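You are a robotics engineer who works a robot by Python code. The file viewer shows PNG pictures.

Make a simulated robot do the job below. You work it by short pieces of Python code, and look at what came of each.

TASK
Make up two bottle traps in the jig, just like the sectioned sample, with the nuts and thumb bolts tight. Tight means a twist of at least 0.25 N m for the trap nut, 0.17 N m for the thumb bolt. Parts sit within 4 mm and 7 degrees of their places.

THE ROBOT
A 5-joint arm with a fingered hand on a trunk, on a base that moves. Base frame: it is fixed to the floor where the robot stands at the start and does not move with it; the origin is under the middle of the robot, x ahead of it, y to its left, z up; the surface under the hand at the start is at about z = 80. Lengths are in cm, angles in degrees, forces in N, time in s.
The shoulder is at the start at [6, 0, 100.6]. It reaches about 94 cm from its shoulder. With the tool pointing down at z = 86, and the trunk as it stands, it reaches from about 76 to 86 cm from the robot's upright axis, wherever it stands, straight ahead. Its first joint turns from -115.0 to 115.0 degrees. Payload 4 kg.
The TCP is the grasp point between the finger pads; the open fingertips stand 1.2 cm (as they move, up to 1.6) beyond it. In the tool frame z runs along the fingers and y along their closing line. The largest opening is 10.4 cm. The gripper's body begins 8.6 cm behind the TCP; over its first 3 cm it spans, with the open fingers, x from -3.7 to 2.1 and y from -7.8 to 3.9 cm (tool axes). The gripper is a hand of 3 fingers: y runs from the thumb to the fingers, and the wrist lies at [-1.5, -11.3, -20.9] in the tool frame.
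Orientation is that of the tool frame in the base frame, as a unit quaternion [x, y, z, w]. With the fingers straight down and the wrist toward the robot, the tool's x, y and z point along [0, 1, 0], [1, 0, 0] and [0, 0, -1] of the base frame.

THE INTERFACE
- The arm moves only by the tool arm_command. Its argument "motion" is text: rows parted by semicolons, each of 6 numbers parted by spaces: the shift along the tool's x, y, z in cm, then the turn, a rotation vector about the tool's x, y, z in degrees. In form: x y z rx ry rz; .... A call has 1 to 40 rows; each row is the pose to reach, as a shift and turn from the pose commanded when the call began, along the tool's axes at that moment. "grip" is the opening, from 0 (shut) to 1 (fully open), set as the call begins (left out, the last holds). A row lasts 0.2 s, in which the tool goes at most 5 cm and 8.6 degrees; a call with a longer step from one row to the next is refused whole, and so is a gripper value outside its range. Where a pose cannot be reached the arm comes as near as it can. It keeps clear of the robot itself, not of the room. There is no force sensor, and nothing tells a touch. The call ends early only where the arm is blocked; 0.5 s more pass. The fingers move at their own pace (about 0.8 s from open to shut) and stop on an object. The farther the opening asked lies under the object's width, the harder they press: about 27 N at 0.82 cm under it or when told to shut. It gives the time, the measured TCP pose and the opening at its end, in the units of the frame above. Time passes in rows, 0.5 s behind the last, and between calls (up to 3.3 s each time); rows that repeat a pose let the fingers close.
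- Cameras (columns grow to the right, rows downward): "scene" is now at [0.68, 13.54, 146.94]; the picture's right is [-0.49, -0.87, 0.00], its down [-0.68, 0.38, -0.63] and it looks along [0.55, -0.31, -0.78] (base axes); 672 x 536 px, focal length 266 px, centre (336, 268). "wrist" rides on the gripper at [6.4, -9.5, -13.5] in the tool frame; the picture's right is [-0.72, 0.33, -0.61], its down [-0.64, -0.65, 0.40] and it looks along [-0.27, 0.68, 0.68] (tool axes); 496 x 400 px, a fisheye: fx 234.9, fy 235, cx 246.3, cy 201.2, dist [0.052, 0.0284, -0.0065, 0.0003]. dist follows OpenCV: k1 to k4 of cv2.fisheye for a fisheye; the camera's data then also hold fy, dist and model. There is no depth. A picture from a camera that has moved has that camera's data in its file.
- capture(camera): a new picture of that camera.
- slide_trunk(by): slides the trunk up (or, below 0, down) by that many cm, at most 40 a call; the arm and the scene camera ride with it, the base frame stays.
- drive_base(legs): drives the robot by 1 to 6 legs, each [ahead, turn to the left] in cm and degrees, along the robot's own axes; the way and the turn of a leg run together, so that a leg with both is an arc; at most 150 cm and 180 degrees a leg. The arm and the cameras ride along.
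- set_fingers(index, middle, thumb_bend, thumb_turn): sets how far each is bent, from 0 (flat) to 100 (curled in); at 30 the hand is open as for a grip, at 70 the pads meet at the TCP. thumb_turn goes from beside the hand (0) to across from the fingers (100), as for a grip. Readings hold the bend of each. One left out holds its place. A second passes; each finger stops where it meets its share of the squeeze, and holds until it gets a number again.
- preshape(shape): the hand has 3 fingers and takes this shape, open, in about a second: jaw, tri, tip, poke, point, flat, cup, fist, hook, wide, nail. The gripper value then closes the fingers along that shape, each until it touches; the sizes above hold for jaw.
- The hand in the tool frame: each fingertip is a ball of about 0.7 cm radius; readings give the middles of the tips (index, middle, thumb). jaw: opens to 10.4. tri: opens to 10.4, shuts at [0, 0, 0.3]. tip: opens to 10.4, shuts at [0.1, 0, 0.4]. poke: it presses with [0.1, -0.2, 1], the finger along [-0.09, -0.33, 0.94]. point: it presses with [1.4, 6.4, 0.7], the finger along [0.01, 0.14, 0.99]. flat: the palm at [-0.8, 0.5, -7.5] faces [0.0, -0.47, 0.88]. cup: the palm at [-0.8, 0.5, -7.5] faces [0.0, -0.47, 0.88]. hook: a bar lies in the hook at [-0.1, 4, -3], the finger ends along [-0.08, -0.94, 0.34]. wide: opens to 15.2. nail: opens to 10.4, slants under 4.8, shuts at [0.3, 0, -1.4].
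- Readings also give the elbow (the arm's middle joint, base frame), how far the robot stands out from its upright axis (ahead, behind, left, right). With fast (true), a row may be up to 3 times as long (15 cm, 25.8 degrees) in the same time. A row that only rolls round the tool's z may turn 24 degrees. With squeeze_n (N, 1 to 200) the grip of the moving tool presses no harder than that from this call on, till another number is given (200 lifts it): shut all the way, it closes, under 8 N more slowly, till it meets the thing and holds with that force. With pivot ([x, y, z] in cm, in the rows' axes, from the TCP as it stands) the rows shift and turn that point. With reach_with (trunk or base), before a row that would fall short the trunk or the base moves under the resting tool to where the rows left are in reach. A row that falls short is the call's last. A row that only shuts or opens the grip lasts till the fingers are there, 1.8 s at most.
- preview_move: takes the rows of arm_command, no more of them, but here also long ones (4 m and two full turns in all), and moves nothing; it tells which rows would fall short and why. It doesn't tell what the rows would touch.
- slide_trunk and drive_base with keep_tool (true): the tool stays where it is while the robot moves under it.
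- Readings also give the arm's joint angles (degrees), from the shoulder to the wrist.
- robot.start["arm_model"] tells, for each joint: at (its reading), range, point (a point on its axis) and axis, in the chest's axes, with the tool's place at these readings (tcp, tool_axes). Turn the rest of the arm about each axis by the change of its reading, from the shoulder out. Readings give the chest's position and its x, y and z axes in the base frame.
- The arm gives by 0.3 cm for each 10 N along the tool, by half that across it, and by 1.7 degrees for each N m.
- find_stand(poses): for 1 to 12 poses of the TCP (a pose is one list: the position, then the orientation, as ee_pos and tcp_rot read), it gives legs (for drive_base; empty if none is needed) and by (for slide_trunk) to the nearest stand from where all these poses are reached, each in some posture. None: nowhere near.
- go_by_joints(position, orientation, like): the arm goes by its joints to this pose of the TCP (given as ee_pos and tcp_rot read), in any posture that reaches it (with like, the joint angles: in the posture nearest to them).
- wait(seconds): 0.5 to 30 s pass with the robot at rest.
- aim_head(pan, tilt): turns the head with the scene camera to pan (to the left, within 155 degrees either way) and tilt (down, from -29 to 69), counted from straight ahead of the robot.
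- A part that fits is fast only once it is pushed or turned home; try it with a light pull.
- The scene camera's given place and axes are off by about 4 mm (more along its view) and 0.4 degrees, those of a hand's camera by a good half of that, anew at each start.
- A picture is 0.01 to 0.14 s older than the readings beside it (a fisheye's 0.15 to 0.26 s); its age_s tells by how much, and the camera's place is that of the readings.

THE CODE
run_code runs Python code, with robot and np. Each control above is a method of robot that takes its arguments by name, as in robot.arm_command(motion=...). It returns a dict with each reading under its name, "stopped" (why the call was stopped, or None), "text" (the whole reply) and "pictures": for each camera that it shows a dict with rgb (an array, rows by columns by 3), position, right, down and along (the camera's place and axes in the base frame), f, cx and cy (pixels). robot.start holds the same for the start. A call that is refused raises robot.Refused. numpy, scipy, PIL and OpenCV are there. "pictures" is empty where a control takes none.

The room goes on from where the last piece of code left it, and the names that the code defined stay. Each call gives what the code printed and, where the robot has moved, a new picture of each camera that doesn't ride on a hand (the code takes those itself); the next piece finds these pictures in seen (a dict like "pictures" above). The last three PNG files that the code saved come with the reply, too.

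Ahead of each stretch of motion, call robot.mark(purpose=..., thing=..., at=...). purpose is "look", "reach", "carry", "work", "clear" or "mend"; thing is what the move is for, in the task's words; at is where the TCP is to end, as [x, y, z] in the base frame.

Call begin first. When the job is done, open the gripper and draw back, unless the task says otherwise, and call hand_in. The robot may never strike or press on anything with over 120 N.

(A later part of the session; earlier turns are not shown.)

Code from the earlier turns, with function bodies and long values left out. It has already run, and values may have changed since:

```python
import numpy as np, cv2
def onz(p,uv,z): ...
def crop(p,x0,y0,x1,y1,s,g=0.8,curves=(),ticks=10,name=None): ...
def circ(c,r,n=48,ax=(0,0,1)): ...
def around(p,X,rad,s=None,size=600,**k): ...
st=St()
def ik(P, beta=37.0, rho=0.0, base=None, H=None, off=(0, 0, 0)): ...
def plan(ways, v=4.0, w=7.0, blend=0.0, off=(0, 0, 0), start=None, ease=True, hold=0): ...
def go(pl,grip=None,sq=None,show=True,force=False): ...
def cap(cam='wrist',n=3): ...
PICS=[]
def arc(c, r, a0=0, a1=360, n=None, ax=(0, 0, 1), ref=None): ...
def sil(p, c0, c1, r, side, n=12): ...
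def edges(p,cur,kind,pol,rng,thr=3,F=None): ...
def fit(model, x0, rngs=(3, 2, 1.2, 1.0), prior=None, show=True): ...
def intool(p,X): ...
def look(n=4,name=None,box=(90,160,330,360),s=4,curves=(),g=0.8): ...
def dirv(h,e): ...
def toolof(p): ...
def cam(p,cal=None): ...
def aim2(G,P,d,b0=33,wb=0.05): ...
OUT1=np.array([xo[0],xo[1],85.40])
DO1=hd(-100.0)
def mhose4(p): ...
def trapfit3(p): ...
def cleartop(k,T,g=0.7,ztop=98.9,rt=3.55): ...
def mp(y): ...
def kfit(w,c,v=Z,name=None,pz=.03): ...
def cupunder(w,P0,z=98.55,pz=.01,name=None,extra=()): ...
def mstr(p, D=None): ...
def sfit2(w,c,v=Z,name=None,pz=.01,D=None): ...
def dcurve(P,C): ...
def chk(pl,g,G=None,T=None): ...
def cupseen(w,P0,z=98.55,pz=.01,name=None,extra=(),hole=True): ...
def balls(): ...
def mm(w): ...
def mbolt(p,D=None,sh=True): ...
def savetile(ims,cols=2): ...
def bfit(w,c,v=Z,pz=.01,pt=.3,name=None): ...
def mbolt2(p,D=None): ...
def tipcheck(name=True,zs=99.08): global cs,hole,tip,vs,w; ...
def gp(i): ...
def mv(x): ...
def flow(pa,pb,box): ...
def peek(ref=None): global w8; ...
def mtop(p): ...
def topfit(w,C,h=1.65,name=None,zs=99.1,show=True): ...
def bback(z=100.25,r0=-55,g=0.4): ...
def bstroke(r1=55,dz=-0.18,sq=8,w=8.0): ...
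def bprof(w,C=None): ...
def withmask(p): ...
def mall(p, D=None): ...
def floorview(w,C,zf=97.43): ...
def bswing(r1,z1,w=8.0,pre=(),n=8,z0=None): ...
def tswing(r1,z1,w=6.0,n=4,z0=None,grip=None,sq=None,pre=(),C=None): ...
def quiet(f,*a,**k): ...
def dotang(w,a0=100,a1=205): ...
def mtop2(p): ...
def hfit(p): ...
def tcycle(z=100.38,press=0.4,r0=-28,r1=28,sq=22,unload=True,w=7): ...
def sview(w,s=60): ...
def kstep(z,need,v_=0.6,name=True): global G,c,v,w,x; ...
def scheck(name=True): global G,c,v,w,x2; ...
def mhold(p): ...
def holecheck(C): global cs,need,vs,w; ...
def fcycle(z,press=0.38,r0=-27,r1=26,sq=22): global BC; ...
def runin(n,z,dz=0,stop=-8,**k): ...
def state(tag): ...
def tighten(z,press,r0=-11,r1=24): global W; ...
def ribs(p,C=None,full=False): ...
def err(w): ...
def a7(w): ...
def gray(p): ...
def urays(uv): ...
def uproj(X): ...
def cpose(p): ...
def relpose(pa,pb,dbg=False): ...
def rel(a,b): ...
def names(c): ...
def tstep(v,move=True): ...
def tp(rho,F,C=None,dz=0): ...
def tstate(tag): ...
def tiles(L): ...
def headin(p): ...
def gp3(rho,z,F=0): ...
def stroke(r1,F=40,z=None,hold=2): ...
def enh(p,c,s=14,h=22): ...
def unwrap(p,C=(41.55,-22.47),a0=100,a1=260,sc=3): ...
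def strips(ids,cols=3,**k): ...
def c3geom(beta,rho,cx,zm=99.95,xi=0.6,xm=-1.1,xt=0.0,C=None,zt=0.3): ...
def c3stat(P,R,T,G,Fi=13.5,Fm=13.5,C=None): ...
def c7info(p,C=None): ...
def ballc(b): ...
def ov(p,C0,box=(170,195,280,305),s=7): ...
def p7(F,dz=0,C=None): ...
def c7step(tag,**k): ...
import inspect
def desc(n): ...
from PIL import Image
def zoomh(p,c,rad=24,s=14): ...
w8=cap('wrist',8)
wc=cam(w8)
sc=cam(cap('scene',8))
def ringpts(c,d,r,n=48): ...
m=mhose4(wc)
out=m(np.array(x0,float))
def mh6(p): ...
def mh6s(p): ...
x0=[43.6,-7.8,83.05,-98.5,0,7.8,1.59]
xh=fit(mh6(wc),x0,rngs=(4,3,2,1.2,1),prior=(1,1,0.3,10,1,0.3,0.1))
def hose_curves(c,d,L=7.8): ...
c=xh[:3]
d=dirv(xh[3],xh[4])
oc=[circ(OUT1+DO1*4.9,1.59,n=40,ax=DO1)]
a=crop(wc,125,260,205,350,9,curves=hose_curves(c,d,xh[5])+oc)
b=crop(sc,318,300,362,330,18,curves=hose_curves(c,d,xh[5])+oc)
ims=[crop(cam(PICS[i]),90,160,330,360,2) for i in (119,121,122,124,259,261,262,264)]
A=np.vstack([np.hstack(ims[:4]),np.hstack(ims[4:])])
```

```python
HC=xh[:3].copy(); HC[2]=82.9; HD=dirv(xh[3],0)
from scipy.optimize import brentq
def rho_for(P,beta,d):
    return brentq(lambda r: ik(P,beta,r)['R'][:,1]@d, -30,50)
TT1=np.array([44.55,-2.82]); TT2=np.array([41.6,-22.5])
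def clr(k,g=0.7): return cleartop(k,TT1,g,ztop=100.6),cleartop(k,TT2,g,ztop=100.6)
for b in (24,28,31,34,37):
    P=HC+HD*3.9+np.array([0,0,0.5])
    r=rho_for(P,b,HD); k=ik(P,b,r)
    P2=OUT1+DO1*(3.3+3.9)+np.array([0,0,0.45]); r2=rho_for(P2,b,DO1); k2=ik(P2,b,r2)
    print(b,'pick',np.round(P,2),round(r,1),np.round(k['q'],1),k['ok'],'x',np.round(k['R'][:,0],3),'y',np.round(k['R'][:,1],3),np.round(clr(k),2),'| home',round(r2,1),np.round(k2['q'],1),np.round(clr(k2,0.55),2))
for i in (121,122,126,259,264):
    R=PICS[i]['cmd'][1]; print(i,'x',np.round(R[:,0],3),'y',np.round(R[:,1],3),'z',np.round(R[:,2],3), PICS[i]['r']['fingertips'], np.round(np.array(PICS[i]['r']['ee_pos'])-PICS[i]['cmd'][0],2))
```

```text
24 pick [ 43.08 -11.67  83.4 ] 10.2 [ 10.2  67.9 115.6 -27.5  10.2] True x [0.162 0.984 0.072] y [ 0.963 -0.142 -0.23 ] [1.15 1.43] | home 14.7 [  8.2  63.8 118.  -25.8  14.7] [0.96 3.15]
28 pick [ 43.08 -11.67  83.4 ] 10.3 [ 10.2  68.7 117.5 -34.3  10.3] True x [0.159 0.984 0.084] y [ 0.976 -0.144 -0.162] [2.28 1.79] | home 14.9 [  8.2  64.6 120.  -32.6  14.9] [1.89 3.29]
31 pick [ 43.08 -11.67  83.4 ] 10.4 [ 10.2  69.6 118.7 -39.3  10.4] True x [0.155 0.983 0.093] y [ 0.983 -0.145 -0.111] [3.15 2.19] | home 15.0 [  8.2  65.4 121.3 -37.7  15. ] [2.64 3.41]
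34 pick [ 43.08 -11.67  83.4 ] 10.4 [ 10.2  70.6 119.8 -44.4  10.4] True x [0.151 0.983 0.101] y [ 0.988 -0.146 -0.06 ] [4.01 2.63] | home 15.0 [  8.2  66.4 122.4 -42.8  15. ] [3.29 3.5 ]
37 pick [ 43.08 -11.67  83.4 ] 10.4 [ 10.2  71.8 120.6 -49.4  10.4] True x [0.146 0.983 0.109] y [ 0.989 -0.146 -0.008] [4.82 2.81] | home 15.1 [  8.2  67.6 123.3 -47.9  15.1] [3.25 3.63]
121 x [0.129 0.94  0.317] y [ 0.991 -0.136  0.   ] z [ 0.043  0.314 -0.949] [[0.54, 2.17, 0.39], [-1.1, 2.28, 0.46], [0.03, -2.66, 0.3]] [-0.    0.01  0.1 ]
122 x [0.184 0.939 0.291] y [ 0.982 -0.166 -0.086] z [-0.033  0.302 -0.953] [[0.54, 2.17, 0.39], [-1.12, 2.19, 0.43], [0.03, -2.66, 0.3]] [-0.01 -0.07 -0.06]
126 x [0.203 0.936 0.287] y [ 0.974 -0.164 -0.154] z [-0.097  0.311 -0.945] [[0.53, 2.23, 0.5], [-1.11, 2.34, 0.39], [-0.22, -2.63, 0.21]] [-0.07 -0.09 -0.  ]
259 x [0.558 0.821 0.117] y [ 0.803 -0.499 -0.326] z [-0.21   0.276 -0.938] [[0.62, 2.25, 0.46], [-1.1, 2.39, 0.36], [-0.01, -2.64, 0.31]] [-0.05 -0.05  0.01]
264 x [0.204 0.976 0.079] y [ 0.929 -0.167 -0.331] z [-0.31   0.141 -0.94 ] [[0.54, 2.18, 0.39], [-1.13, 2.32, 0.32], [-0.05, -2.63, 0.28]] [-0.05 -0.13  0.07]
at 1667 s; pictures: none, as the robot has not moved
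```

```python
PK=HC+HD*3.9+np.array([0,0,0.5])
pl=plan([(43.75,-5.0,103.9,34,-13),(43.2,-11.5,103.4,35,10.4),(PK[0],PK[1],87.6,35,10.4)],v=8,w=25,blend=2.5,hold=1)
cl=np.array([(cleartop(k,TT1,0.62,ztop=100.6),cleartop(k,TT2,0.62,ztop=100.6)) for k in pl])
print(len(pl)); print(np.round(cl.T,1)); print(np.round([k['P'] for k in pl],1).tolist())
print(all(k['ok'] for k in pl))
if cl[2:].min()>0.7:
    robot.mark(purpose='mend',thing='hose of the left trap',at=[round(float(v),2) for v in PK])
    go(pl,grip=0.62)
    w=look(n=4,name='w.png',box=(90,140,330,360),s=4,curves=hose_curves(HC,HD,7.6)+oc)
```

```text
7
[[ 1.   1.8  4.3  4.   4.3  4.3  4.3]
 [12.1 10.3  6.   3.7  2.   2.1  2.1]]
[[43.8, -4.3, 103.3], [43.5, -7.4, 103.7], [43.2, -11.5, 101.6], [43.1, -11.6, 94.6], [43.1, -11.6, 89.3], [43.1, -11.7, 87.6], [43.1, -11.7, 87.6]]
True
Traceback (most recent call last):
  File "code530", line 9, in <module>
    go(pl,grip=0.62)
    ~~^^^^^^^^^^^^^^
Refused: row 2 steps farther than a row can; nothing moved
at 1667 s; pictures: scene
```

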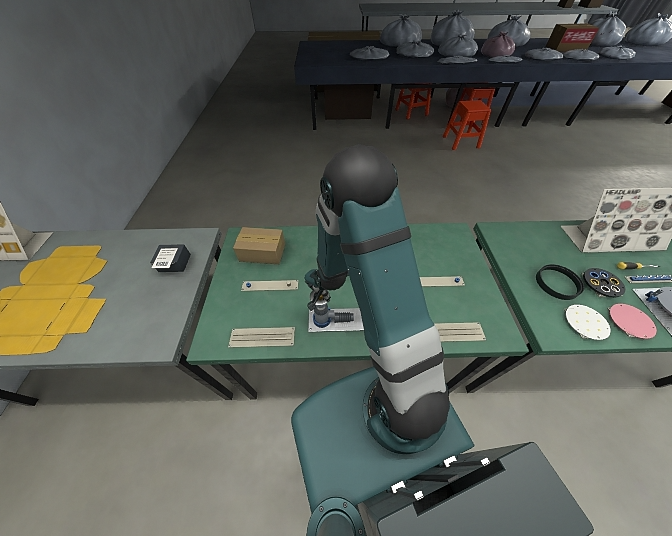

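```python
print(st.P,st.beta,st.rho)
pl=plan([(43.75,-5.0,103.9,34,-13),(43.2,-11.5,103.4,35,10.4),(PK[0],PK[1],87.6,35,10.4)],v=2.2,w=5,blend=2.5,hold=1)
cl=np.array([(cleartop(k,TT1,0.62,ztop=100.6),cleartop(k,TT2,0.62,ztop=100.6)) for k in pl])
print(len(pl)); print(np.round(cl.T,1)); print(np.round([k['P'] for k in pl],1).tolist())
if cl[2:].min()>0.7:
    robot.mark(purpose='mend',thing='hose of the left trap',at=[round(float(v),2) for v in PK])
    go(pl,grip=0.62)
    w=look(n=4,name='w.png',box=(90,140,330,360),s=4,curves=hose_curves(HC,HD,7.6)+oc)
```

```text
[ 43.877  -3.291 102.508] 33.5 -20.0
18
[[ 0.4  1.   1.5  1.6  1.8  1.8  2.3  3.1  3.9  4.4  3.9  3.9  4.1  4.3  4.3  4.4  4.3  4.3]
 [12.5 12.2 11.7 11.1 10.6 10.   9.3  8.2  7.   5.6  5.1  4.9  3.4  2.3  2.   2.   2.1  2.1]]
[[43.9, -3.5, 102.7], [43.8, -4.2, 103.2], [43.7, -5.1, 103.6], [43.7, -6.1, 103.7], [43.6, -7.1, 103.7], [43.5, -8.0, 103.7], [43.4, -9.0, 103.6], [43.3, -10.0, 103.4], [43.2, -11.0, 102.7], [43.2, -11.5, 100.7], [43.2, -11.6, 98.5], [43.1, -11.6, 96.3], [43.1, -11.6, 94.2], [43.1, -11.6, 92.0], [43.1, -11.6, 89.8], [43.1, -11.7, 88.1], [43.1, -11.7, 87.6], [43.1, -11.7, 87.6]]
t 1670.9 stopped None ee [43.04, -11.56, 87.48] err [-0.04  0.11 -0.12] rot err [-0.   0.2  0.2] w 6.32 bend [45.0, 46.0, 46.0, 99.0] q [ 10.1  63.7 125.3 -44.   10.3] H 132.53
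tool [ 43.08 -11.57  87.46] minus cmd [-0.01  0.1  -0.14] [-0.06  0.05  0.2 ] tips [[0.95, 3.92, 0.42], [-0.93, 3.89, 0.36], [0.0, -3.96, 0.37]]
at 1671 s; pictures: scene, w.png
```

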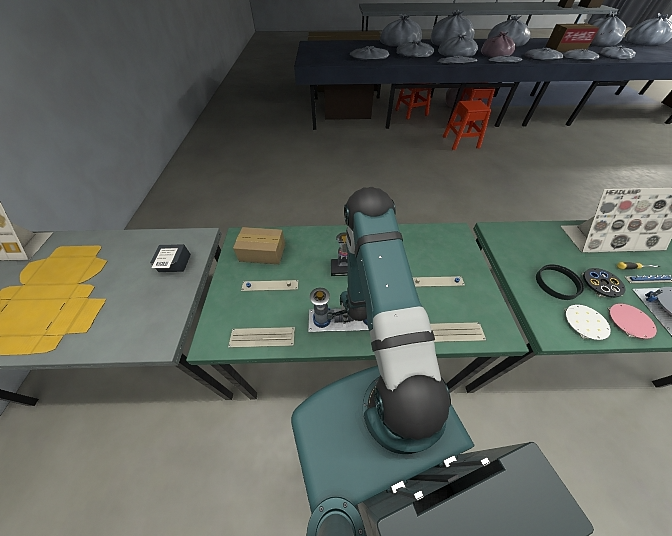

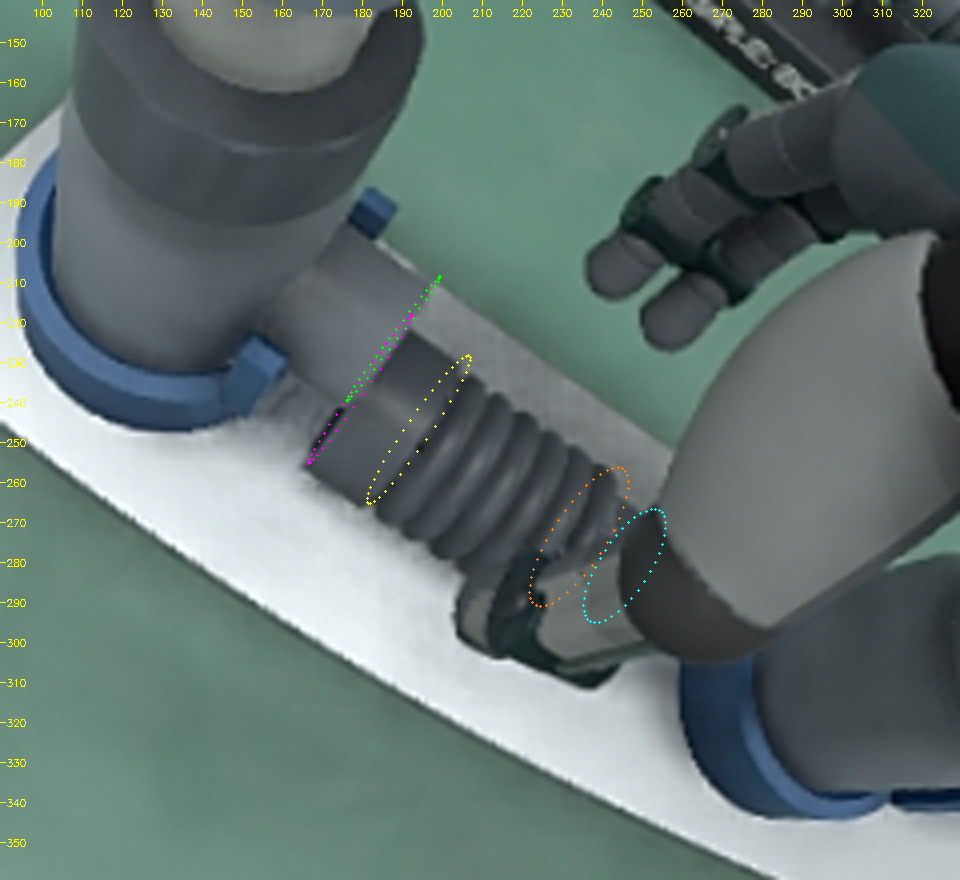

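```python
w=cam(cap('wrist',8))
def mh7(p):
    def m(x):
        c=x[:3]; d=dirv(x[3],x[4]); ref=np.asarray(p['position'])-c
        return [(p,sil(p,c+d*.3,c+d*1.45,2.038,s_,8),'rgb',0) for s_ in (1,-1)]+[(p,sil(p,c+d*2.05,c+d*4.45,1.93,s_,4),'rgb',0) for s_ in (1,-1)]+[(p,arc(c+d*1.6,2.038,-65,65,ax=d,ref=ref),'L',-1)]
    return m
xh2=fit(mh7(w),[*HC,xh[3],0],rngs=(3,2,1.2,1),prior=(.5,.5,0.1,3,1))
def mo7(p):
    def m(x):
        a=np.array([x[0],x[1],x[2]]); d=dirv(x[3],0); ref=np.asarray(p['position'])-a
        return [(p,sil(p,a+d*3.3,a+d*4.7,1.59,s_,8),'rgb',0) for s_ in (1,-1)]+[(p,arc(a+d*x[4],1.59,-70,70,ax=d,ref=ref),'rgb',0)]
    return m
xo=fit(mo7(w),[*OUT1,-100,4.9],rngs=(3,2,1.2,1),prior=(.05,.05,0.1,3,.3))
xt=trapfit3(w); print('trap',np.round(xt,2))
c=xh2[:3]; d=dirv(xh2[3],xh2[4])
cur=[arc(c+d*s_,1.93,-90,90,ax=d,ref=np.asarray(w['position'])-c) for s_ in (2.05,2.85,3.65,4.45,5.25)]+[circ(xo[:3]+dirv(xo[3],0)*xo[4],1.59,n=40,ax=dirv(xo[3],0))]
crop(w,140,180,260,300,8,curves=cur,name='w.png');
```

```text
fit [  43.574   -7.78    82.561 -100.081    0.348] sd [0.033 0.034 0.073 0.436 0.811] n 42 med 0.17 per curve [(7, 8), (8, 8), (4, 4), (1, 4), (17, 21)]
fit [ 44.257  -2.843  85.562 -97.805   4.832] sd [0.052 0.041 0.079 0.451 0.044] n 43 med 0.17 per curve [(7, 8), (8, 8), (23, 23)]
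trap [44.43 -2.81 91.58  0.99 -1.32]
Traceback (most recent call last):
  File "code532", line 18, in <module>
    crop(w,140,180,260,300,8,curves=cur,name='w.png');
    ~~~~^^^^^^^^^^^^^^^^^^^^^^^^^^^^^^^^^^^^^^^^^^^^^
ValueError: operands could not be broadcast together with shapes (3,6) (2,)
at 1671 s; pictures: none, as the robot has not moved
```

```python
def mo8(ps):
    def m(x):
        a=np.array([x[0],x[1],x[2]]); d=dirv(x[3],0); out=[]
        for p in ps:
            ref=np.asarray(p['position'])-a
            out+=[(p,sil(p,a+d*3.5,a+d*4.7,1.59,s_,8),'rgb',0) for s_ in (1,-1)]+[(p,arc(a+d*x[4],1.59,-70,70,ax=d,ref=ref),'rgb',0)]
        return out
    return m
for ps in ([w],[wc],[w,wc]):
    xo=fit(mo8(ps),[44.5,-2.83,85.45,-98,4.85],rngs=(3,2,1.2,1),prior=(.3,.05,0.3,3,.3))
    print('   end',np.round(xo[:3]+dirv(xo[3],0)*xo[4],2))
c=xh2[:3]; d=dirv(xh2[3],xh2[4])
cur=[circ(c+d*s_,1.93,n=50,ax=d) for s_ in (2.05,2.85,3.65,4.45,5.25)]+[circ(xo[:3]+dirv(xo[3],0)*xo[4],1.59,n=40,ax=dirv(xo[3],0))]
crop(w,140,180,260,300,8,curves=cur,name='w.png');
```

```text
fit [ 44.241  -2.829  85.598 -97.857   4.841] sd [0.04  0.034 0.06  0.346 0.036] n 44 med 0.14 per curve [(8, 8), (8, 8), (23, 23)]
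   end [43.58 -7.62 85.6 ]
fit [ 44.526  -2.832  85.412 -97.973   4.931] sd [0.058 0.028 0.106 0.474 0.042] n 43 med 0.11 per curve [(8, 8), (8, 8), (22, 23)]
   end [43.84 -7.72 85.41]
fit [ 44.445  -2.831  85.519 -97.634   4.886] sd [0.036 0.032 0.05  0.29  0.035] n 76 med 0.13 per curve [(8, 8), (2, 8), (23, 23), (8, 8), (8, 8), (22, 23)]
   end [43.8  -7.67 85.52]
at 1671 s; pictures: w.png
```

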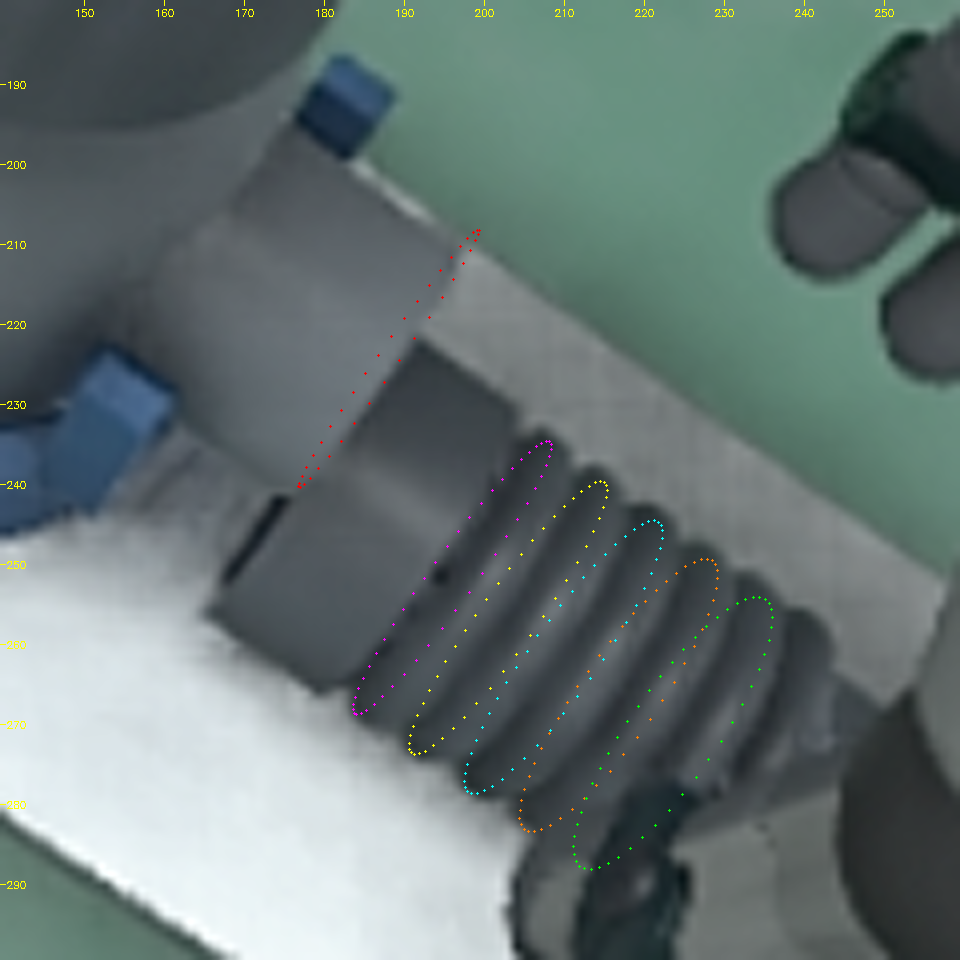

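```python
PK=np.array([43.0,-11.72,83.42])
r=rho_for(PK,36,dirv(-98.8,0)); print(r)
robot.mark(purpose='mend',thing='hose of the left trap',at=PK.tolist())
go(plan([(*PK,36,r)],v=1.2,w=4,hold=0),grip=0.52)
go(plan([(*PK,36,r)],hold=4),grip=0.0,sq=27)
w=look(n=4,name='w.png',box=(90,140,330,360),s=4)
print(st.r['fingertips'],st.r['gripper_width'])
```

```text
10.830359939281227
t 1672.4 stopped None ee [42.89, -11.75, 83.4] err [-0.11 -0.03 -0.02] rot err [-0.3  0.2  0.3] w 5.27 bend [49.0, 49.0, 50.0, 100.0] q [ 10.3  71.5 120.3 -47.7  10.5] H 132.53
t 1674.6 stopped None ee [42.9, -11.75, 83.42] err [-0.1  -0.03  0.  ] rot err [-0.3  0.2  0.3] w 3.2 bend [57.0, 57.0, 56.0, 100.0] q [ 10.3  71.4 120.4 -47.7  10.5] H 132.53
tool [ 42.91 -11.68  83.4 ] minus cmd [-0.09  0.04 -0.02] [-0.19  0.15  0.32] tips [[0.84, 2.41, 0.41], [-0.96, 2.36, 0.41], [-0.09, -2.33, 0.31]]
[[0.84, 2.41, 0.41], [-0.96, 2.36, 0.41], [-0.09, -2.33, 0.31]] 3.2
at 1675 s; pictures: scene, w.png
```

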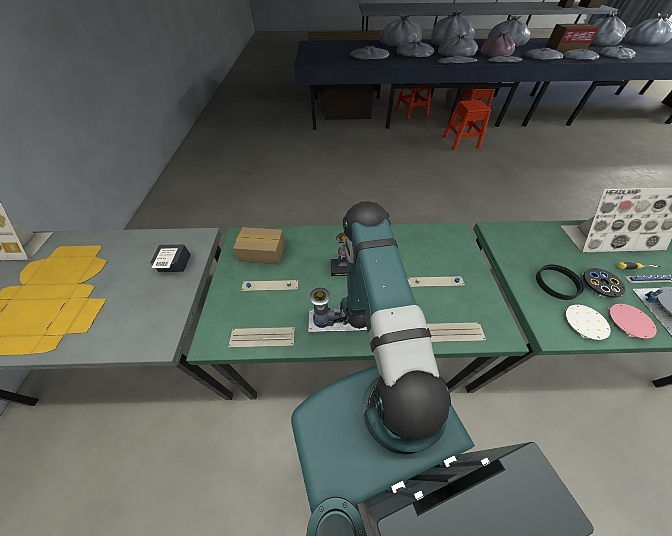

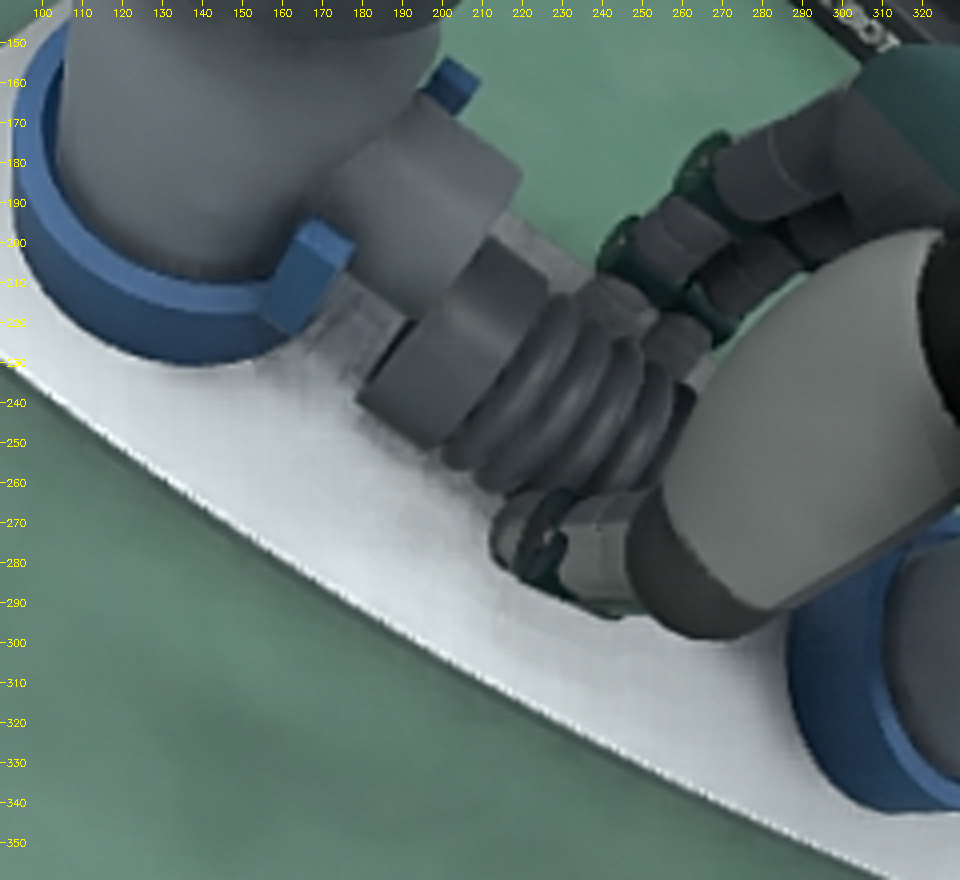

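```python
d=dirv(-98,0)
P1=PK+d*0.6+np.array([0,0,0.3]); P2=PK+d*0.75+np.array([0.05,0,2.6])
r2=rho_for(P2,34,d)
pl=plan([(*P1,36,r),(*P2,34,r2)],v=0.6,w=3,blend=0.25,hold=2)
print(r2,np.round([clr(k,0.32) for k in pl],1).T)
robot.mark(purpose='mend',thing='hose of the left trap',at=np.round(P2,2).tolist())
go(pl)
w=look(n=8,name='w.png',box=(90,140,330,360),s=4)
print(st.r['fingertips'],st.r['gripper_width'])
```

```text
8.7128599684697 [[4.4 4.6 4.6 4.5 4.4 4.4 4.4 4.4 4.4]
 [2.6 2.3 2.2 2.  1.8 1.7 1.7 1.7 1.7]]
t 1676.5 stopped None ee [42.89, -12.49, 85.97] err [-0.06 -0.03 -0.05] rot err [ 0.2  0.2 -0.1] w 3.2 bend [57.0, 57.0, 56.0, 100.0] q [ 11.2  66.  123.3 -43.2   9. ] H 132.53
tool [ 42.9  -12.41  85.94] minus cmd [-0.04  0.05 -0.08] [ 0.16  0.17 -0.15] tips [[0.84, 2.41, 0.41], [-0.96, 2.36, 0.41], [-0.09, -2.33, 0.31]]
[[0.84, 2.41, 0.41], [-0.96, 2.36, 0.41], [-0.09, -2.33, 0.31]] 3.2
at 1677 s; pictures: scene, w.png
```

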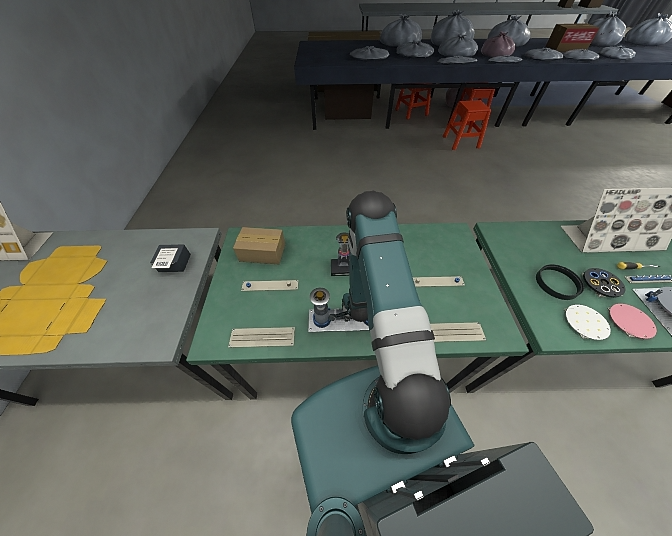

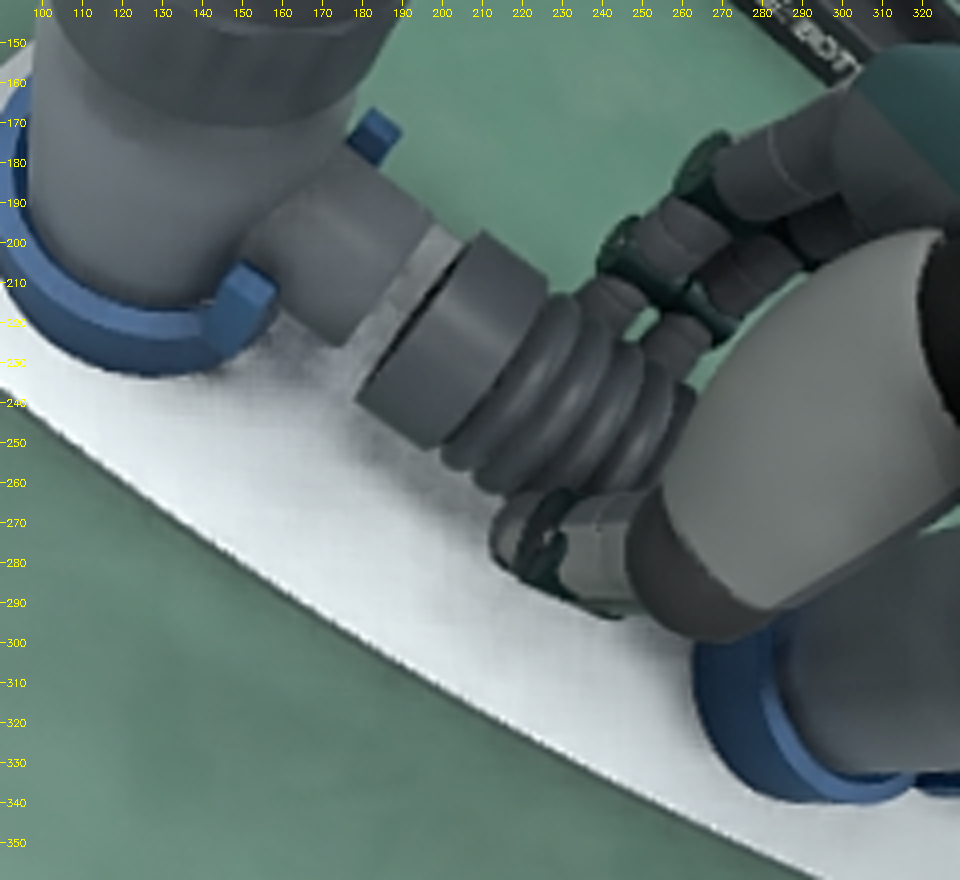

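```python
wp=[cam(p) for p in PICS[-4:] if p.get('model')=='fisheye']
print([p['r']['t'] for p in wp])
w_h,w_g,w_n=wp[-3],wp[-2],wp[-1]
def mh8(p):
    def m(x):
        c=x[:3]; d=dirv(x[3],x[4]); ref=np.asarray(p['position'])-c
        return [(p,sil(p,c+d*.2,c+d*1.45,2.038,s_,8),'rgb',0) for s_ in (1,-1)]+[(p,sil(p,c+d*2.0,c+d*2.77,1.93,s_,2),'rgb',0) for s_ in (1,-1)]+[(p,arc(c,2.02,-45,45,ax=d,ref=ref),'L',1),(p,arc(c+d*x[5],2.038,-65,65,ax=d,ref=ref),'L',-1)]
    return m
Pt,Rt=toolof(w_n)
c0=Pt+Rt@np.array([3.85,0,0.85])
xn=fit(mh8(w_n),[*c0,-98,0,1.6],rngs=(4,3,2,1.2,1),prior=(1,1,1,10,10,.1))
print('in tool',np.round(intool(w_n,xn[:3]),2),np.round(Rt.T@dirv(xn[3],xn[4]),3))
Pg,Rg=toolof(w_g); cg=Pg+Rg@intool(w_n,xn[:3]); dg=Rg@Rt.T@dirv(xn[3],xn[4]); print('at grip',np.round(cg,2),np.round(dg,3))
for ps in ([w_n],[w_g],[w_h],[w_n,w_g,w_h]):
    xo=fit(mo8(ps),[44.3,-2.83,85.5,-98,4.85],rngs=(3,2,1.2,1),prior=(.3,.05,0.3,3,.3))
    print('   end',np.round(xo[:3]+dirv(xo[3],0)*xo[4],2))
c=xn[:3]; d=dirv(xn[3],xn[4])
crop(w_n,140,160,260,280,8,curves=[circ(c,2.04,n=50,ax=d),circ(c+1.6*d,2.04,n=50,ax=d),circ(xo[:3]+dirv(xo[3],0)*xo[4],1.59,n=40,ax=dirv(xo[3],0))],name='w.png');
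```

```text
[1670.9, 1670.9, 1674.6, 1676.5]
fit [ 43.511  -8.472  85.476 -99.003   0.731   1.623] sd [0.014 0.022 0.027 0.336 0.538 0.006] n 58 med 0.1 per curve [(8, 8), (8, 8), (2, 2), (2, 2), (15, 15), (17, 21)]
in tool [3.93 0.07 0.8 ] [-0.995 -0.016 -0.099]
at grip [43.56 -7.75 83.02] [-0.163 -0.987 -0.007]
fit [ 44.511  -2.834  85.439 -98.366   4.965] sd [0.024 0.023 0.033 0.184 0.024] n 41 med 0.09 per curve [(8, 8), (8, 8), (20, 23)]
   end [43.79 -7.75 85.44]
fit [ 44.459  -2.833  85.442 -98.009   4.965] sd [0.026 0.026 0.028 0.211 0.028] n 42 med 0.11 per curve [(8, 8), (8, 8), (21, 23)]
   end [43.77 -7.75 85.44]
fit [ 44.245  -2.83   85.597 -97.884   4.842] sd [0.039 0.034 0.059 0.347 0.036] n 44 med 0.14 per curve [(8, 8), (8, 8), (23, 23)]
   end [43.58 -7.63 85.6 ]
fit [ 44.547  -2.834  85.389 -98.549   4.974] sd [0.032 0.048 0.031 0.289 0.05 ] n 106 med 0.2 per curve [(8, 8), (8, 8), (21, 23), (8, 8), (8, 8), (20, 23), (6, 8), (4, 8), (18, 23)]
   end [43.81 -7.75 85.39]
at 1677 s; pictures: w.png
```

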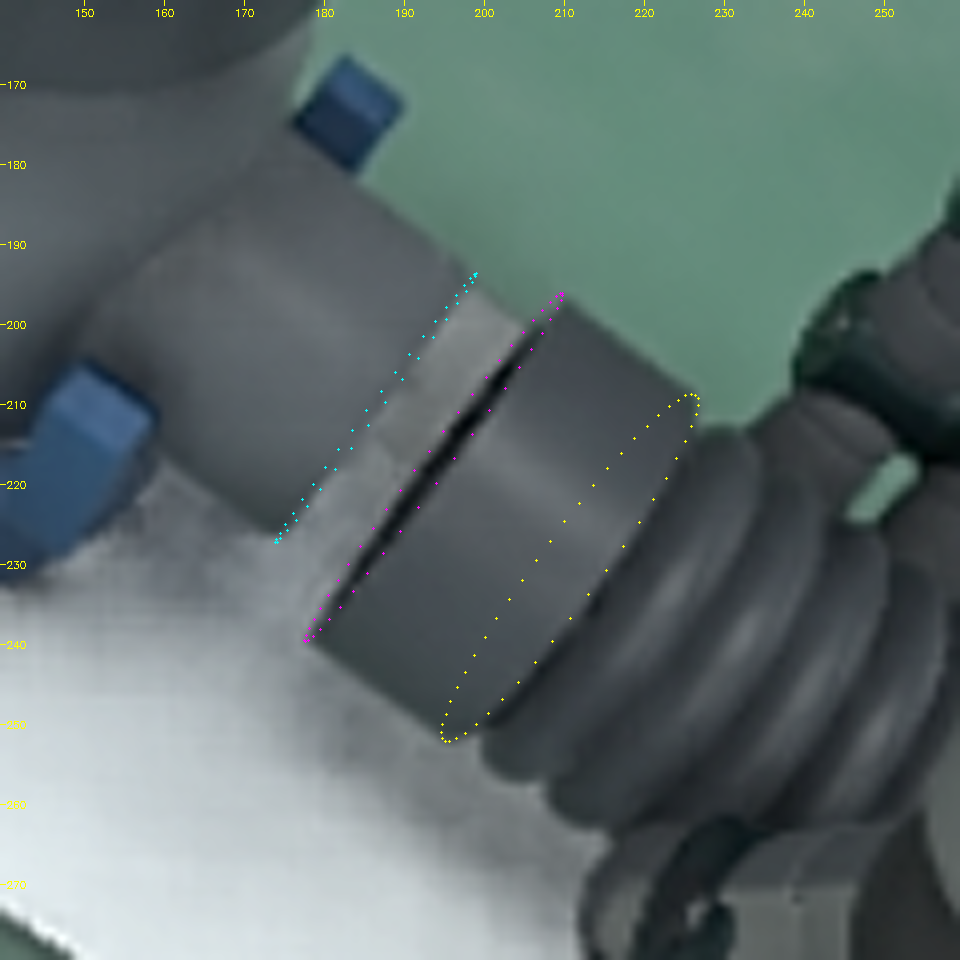

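```python
OA=np.array([44.51,-2.834,85.44]); OD=dirv(-98.3,0)
GH2=dict(c=intool(w_n,xn[:3]),d=Rt.T@dirv(xn[3],xn[4]))
ims=[]
for i in (613,614):
    p=cam(PICS[i])
    x=fit(mh6(p),[*(OA+OD*3.45),-98.3,0,7.59,1.59],rngs=(4,3,2,1.2,1),prior=(.5,.5,0.05,5,1,0.02,0.02))
    print(i,'L',round((x[:3]-OA)@OD,2))
    ims.append(around(p,OA+OD*6,6,size=600,curves=hose_curves(x[:3],dirv(x[3],x[4]),7.59)))
savetile(ims,2)
for L in (5.3,4.6,3.3):
    print(L,aim2(GH2,OA+OD*L,OD,b0=34,wb=0.3))
```

```text
fit [ 44.043  -6.322  85.421 -99.114  -0.251   7.582   1.582] sd [0.013 0.014 0.028 0.132 0.251 0.011 0.007] n 78 med 0.1 per curve [(8, 8), (8, 8), (6, 6), (6, 6), (23, 23), (20, 21)]
613 L 3.52
fit [ 43.984  -6.333  85.411 -99.01   -0.534   7.584   1.591] sd [0.016 0.016 0.036 0.135 0.241 0.011 0.007] n 78 med 0.11 per curve [(8, 8), (8, 8), (6, 6), (6, 6), (23, 23), (20, 21)]
614 L 3.54
5.3 (array([34.785,  9.139]), np.float64(0.6117199163131397))
4.6 (array([34.249,  9.941]), np.float64(0.17319664460974118))
3.3 (array([33.036, 11.456]), np.float64(0.5598015201428502))
at 1677 s; pictures: p404.png
```

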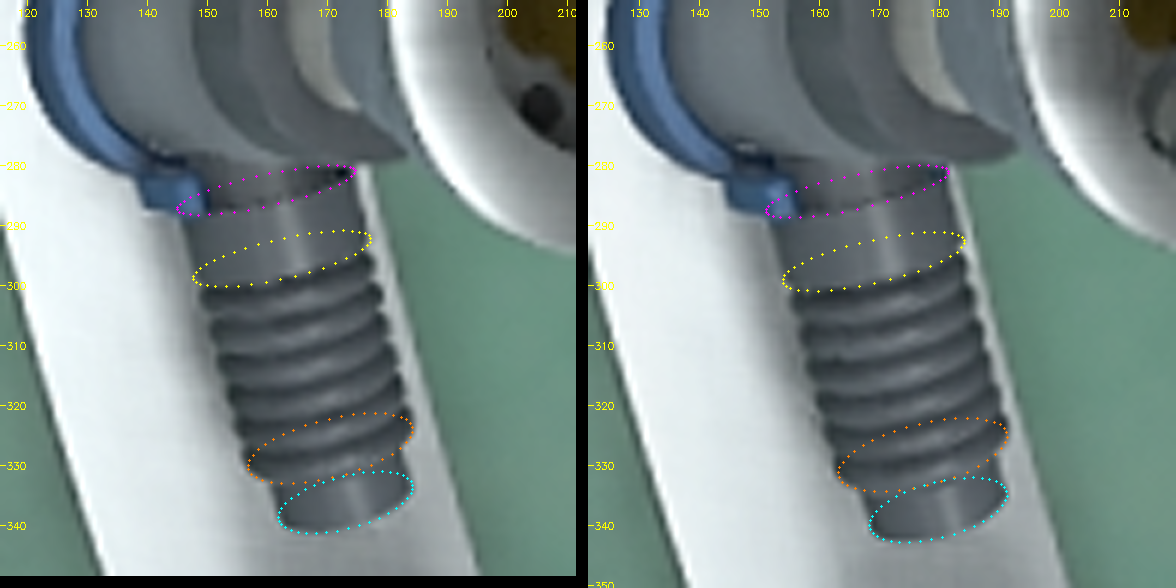

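```python
COR=np.array([0.04,-0.05,0.08])
def hw(L,v=None):
    P=OA+OD*L+COR; (b,r_),e=aim2(GH2,P,OD,b0=34,wb=0.3)
    return (*P,b,r_) if v is None else (*P,b,r_,v)
pl=plan([hw(5.35),hw(4.3)],v=0.3,w=2,off=GH2['c'],blend=0.1,hold=1)
print(np.round([k['P'] for k in pl],2).tolist(), np.round(clr(pl[-1],0.32),1))
robot.mark(purpose='work',thing='hose onto the left trap\'s outlet',at=np.round(pl[-1]['P'],2).tolist())
go(pl)
w=look(n=6,name='w.png',box=(90,140,330,360),s=4)
print(st.r['fingertips'],st.r['gripper_width'])
Pt,Rt=toolof(w); c0=Pt+Rt@GH2['c']
x=fit(mh8(w),[*c0,-98.3,0,1.62],rngs=(3,2,1.2,1),prior=(1,1,1,10,10,.02)); print('in tool',np.round(intool(w,x[:3]),2),'was',np.round(GH2['c'],2),'L',round((x[:3]-OA)@OD,2))
print(np.round(trapfit3(w),2),np.round(trapfit3(w_n),2))
```

```text
[[42.99, -12.4, 86.01], [43.11, -12.22, 85.98], [43.22, -11.95, 85.96], [43.27, -11.67, 85.95], [43.32, -11.38, 85.94], [43.36, -11.16, 85.93], [43.37, -11.09, 85.93], [43.37, -11.09, 85.93]] [3.6 2.7]
t 1678.4 stopped None ee [43.19, -10.98, 85.89] err [-0.18  0.11 -0.04] rot err [-0.  -0.2  0. ] w 3.2 bend [57.0, 57.0, 56.0, 100.0] q [  9.4  66.3 122.6 -43.1  10.2] H 132.53
tool [ 43.31 -11.04  85.85] minus cmd [-0.06  0.04 -0.08] [ 0.04 -0.12  0.06] tips [[0.84, 2.41, 0.41], [-0.96, 2.36, 0.41], [-0.09, -2.33, 0.31]]
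[[0.84, 2.41, 0.41], [-0.96, 2.36, 0.41], [-0.09, -2.33, 0.31]] 3.2
fit [  43.886   -7.261   85.378 -101.788    5.175    1.663] sd [0.016 0.027 0.029 0.334 0.726 0.01 ] n 48 med 0.11 per curve [(8, 8), (8, 8), (1, 2), (2, 2), (4, 15), (19, 21)]
in tool [3.76 0.12 0.85] was [3.93 0.07 0.8 ] L 4.47
[44.5  -2.82 91.92  1.08 -1.2 ] [44.51 -2.85 91.9   0.92 -1.08]
at 1678 s; pictures: scene, w.png
```

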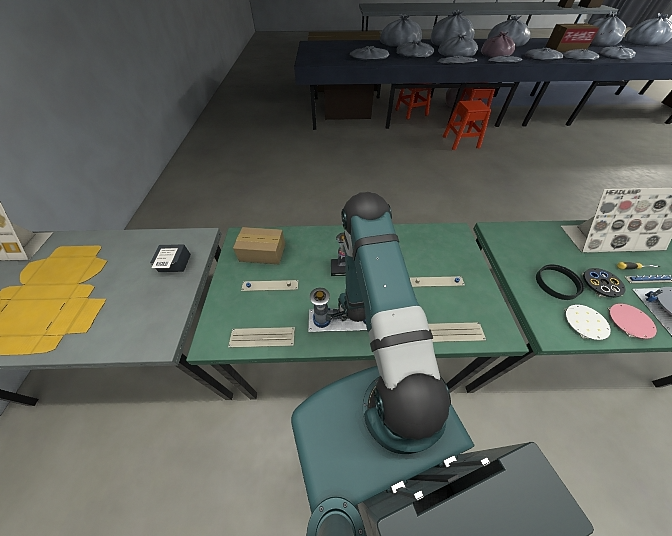

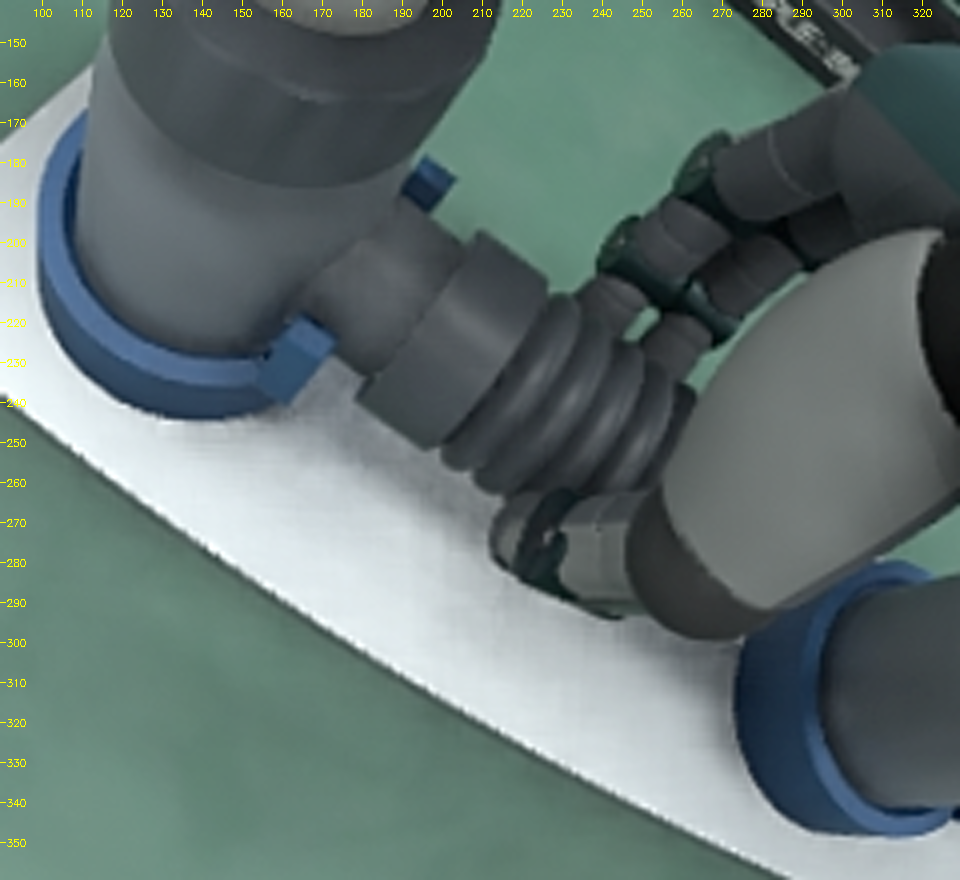

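```python
pl=plan([hw(3.12)],v=0.3,w=2,off=GH2['c'],hold=2)
print(np.round(pl[-1]['P'],2), np.round(clr(pl[-1],0.32),1))
robot.mark(purpose='work',thing='hose pressed home on the left trap',at=np.round(pl[-1]['P'],2).tolist())
go(pl)
w=look(n=6,name='w.png',box=(90,140,330,360),s=4)
print(st.r['fingertips'],st.r['gripper_width'])
Pt,Rt=toolof(w); c0=Pt+Rt@GH2['c']; print('L by tool',round((c0-OA)@OD,2))
print(np.round(trapfit3(w),2))
w_home=w
```

```text
[43.57 -9.93 85.89] [2.6 3.6]
t 1680.1 stopped None ee [43.37, -10.11, 85.81] err [-0.2  -0.18 -0.08] rot err [-0.  -0.1 -0.4] w 3.2 bend [57.0, 57.0, 57.0, 100.0] q [  8.2  65.9 121.8 -40.6  11.6] H 132.52
tool [ 43.49 -10.17  85.85] minus cmd [-0.08 -0.25 -0.04] [ 0.01  0.03 -0.28] tips [[0.84, 2.41, 0.41], [-0.96, 2.36, 0.41], [-0.09, -2.33, 0.31]]
[[0.84, 2.41, 0.41], [-0.96, 2.36, 0.41], [-0.09, -2.33, 0.31]] 3.2
L by tool 3.42
[44.46 -2.8  91.96  1.   -1.87]
at 1680 s; pictures: scene, w.png
```

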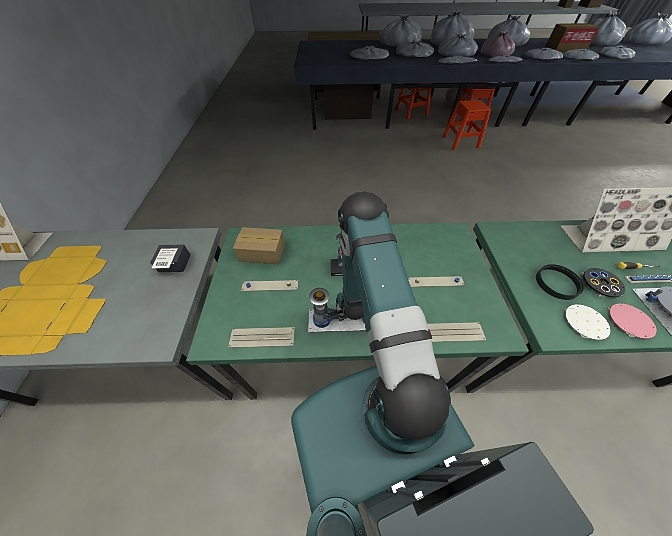

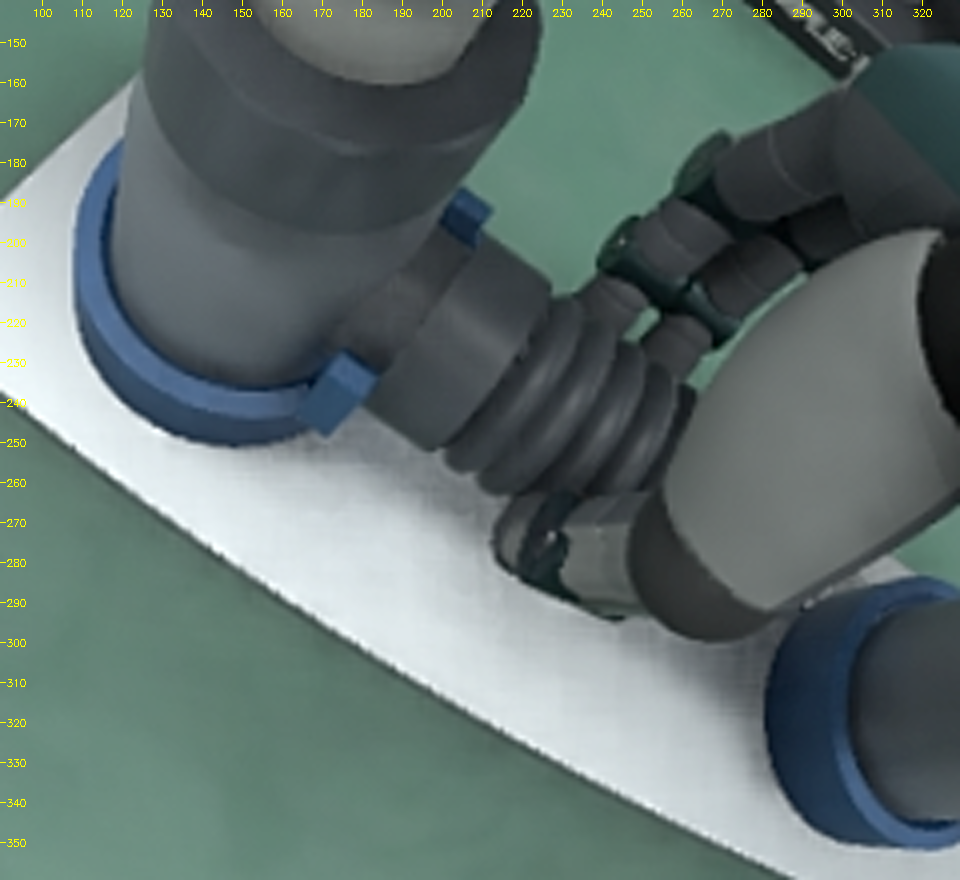

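```python
pl=plan([hw(3.9)],v=0.25,w=2,off=GH2['c'],hold=2)
robot.mark(purpose='work',thing='light pull on the left hose',at=np.round(pl[-1]['P'],2).tolist())
go(pl)
w=look(n=6,name='w.png',box=(90,140,330,360),s=4)
print(st.r['fingertips'],st.r['gripper_width'])
Pt,Rt=toolof(w); c0=Pt+Rt@GH2['c']; print('L by tool',round((c0-OA)@OD,2))
print(np.round(trapfit3(w),2))
w_pull=w
a=crop(w_home,140,160,260,280,6); b=crop(w_pull,140,160,260,280,6); Image.fromarray(np.hstack([a,b])).save('t.png')
```

```text
t 1682.2 stopped None ee [43.31, -10.48, 85.86] err [-0.13  0.22 -0.06] rot err [0.  0.2 0. ] w 3.17 bend [57.0, 57.0, 56.0, 100.0] q [  8.7  66.1 122.2 -41.7  10.9] H 132.62
tool [ 43.33 -10.52  85.85] minus cmd [-0.11  0.17 -0.06] [0.06 0.29 0.03] tips [[0.96, 2.43, 0.45], [-0.96, 2.36, 0.41], [0.15, -2.41, 0.32]]
[[0.96, 2.43, 0.45], [-0.96, 2.36, 0.41], [0.15, -2.41, 0.32]] 3.17
L by tool 3.79
[44.44 -3.02 91.98  1.5  -1.73]
at 1682 s; pictures: scene, w.png, t.png
```

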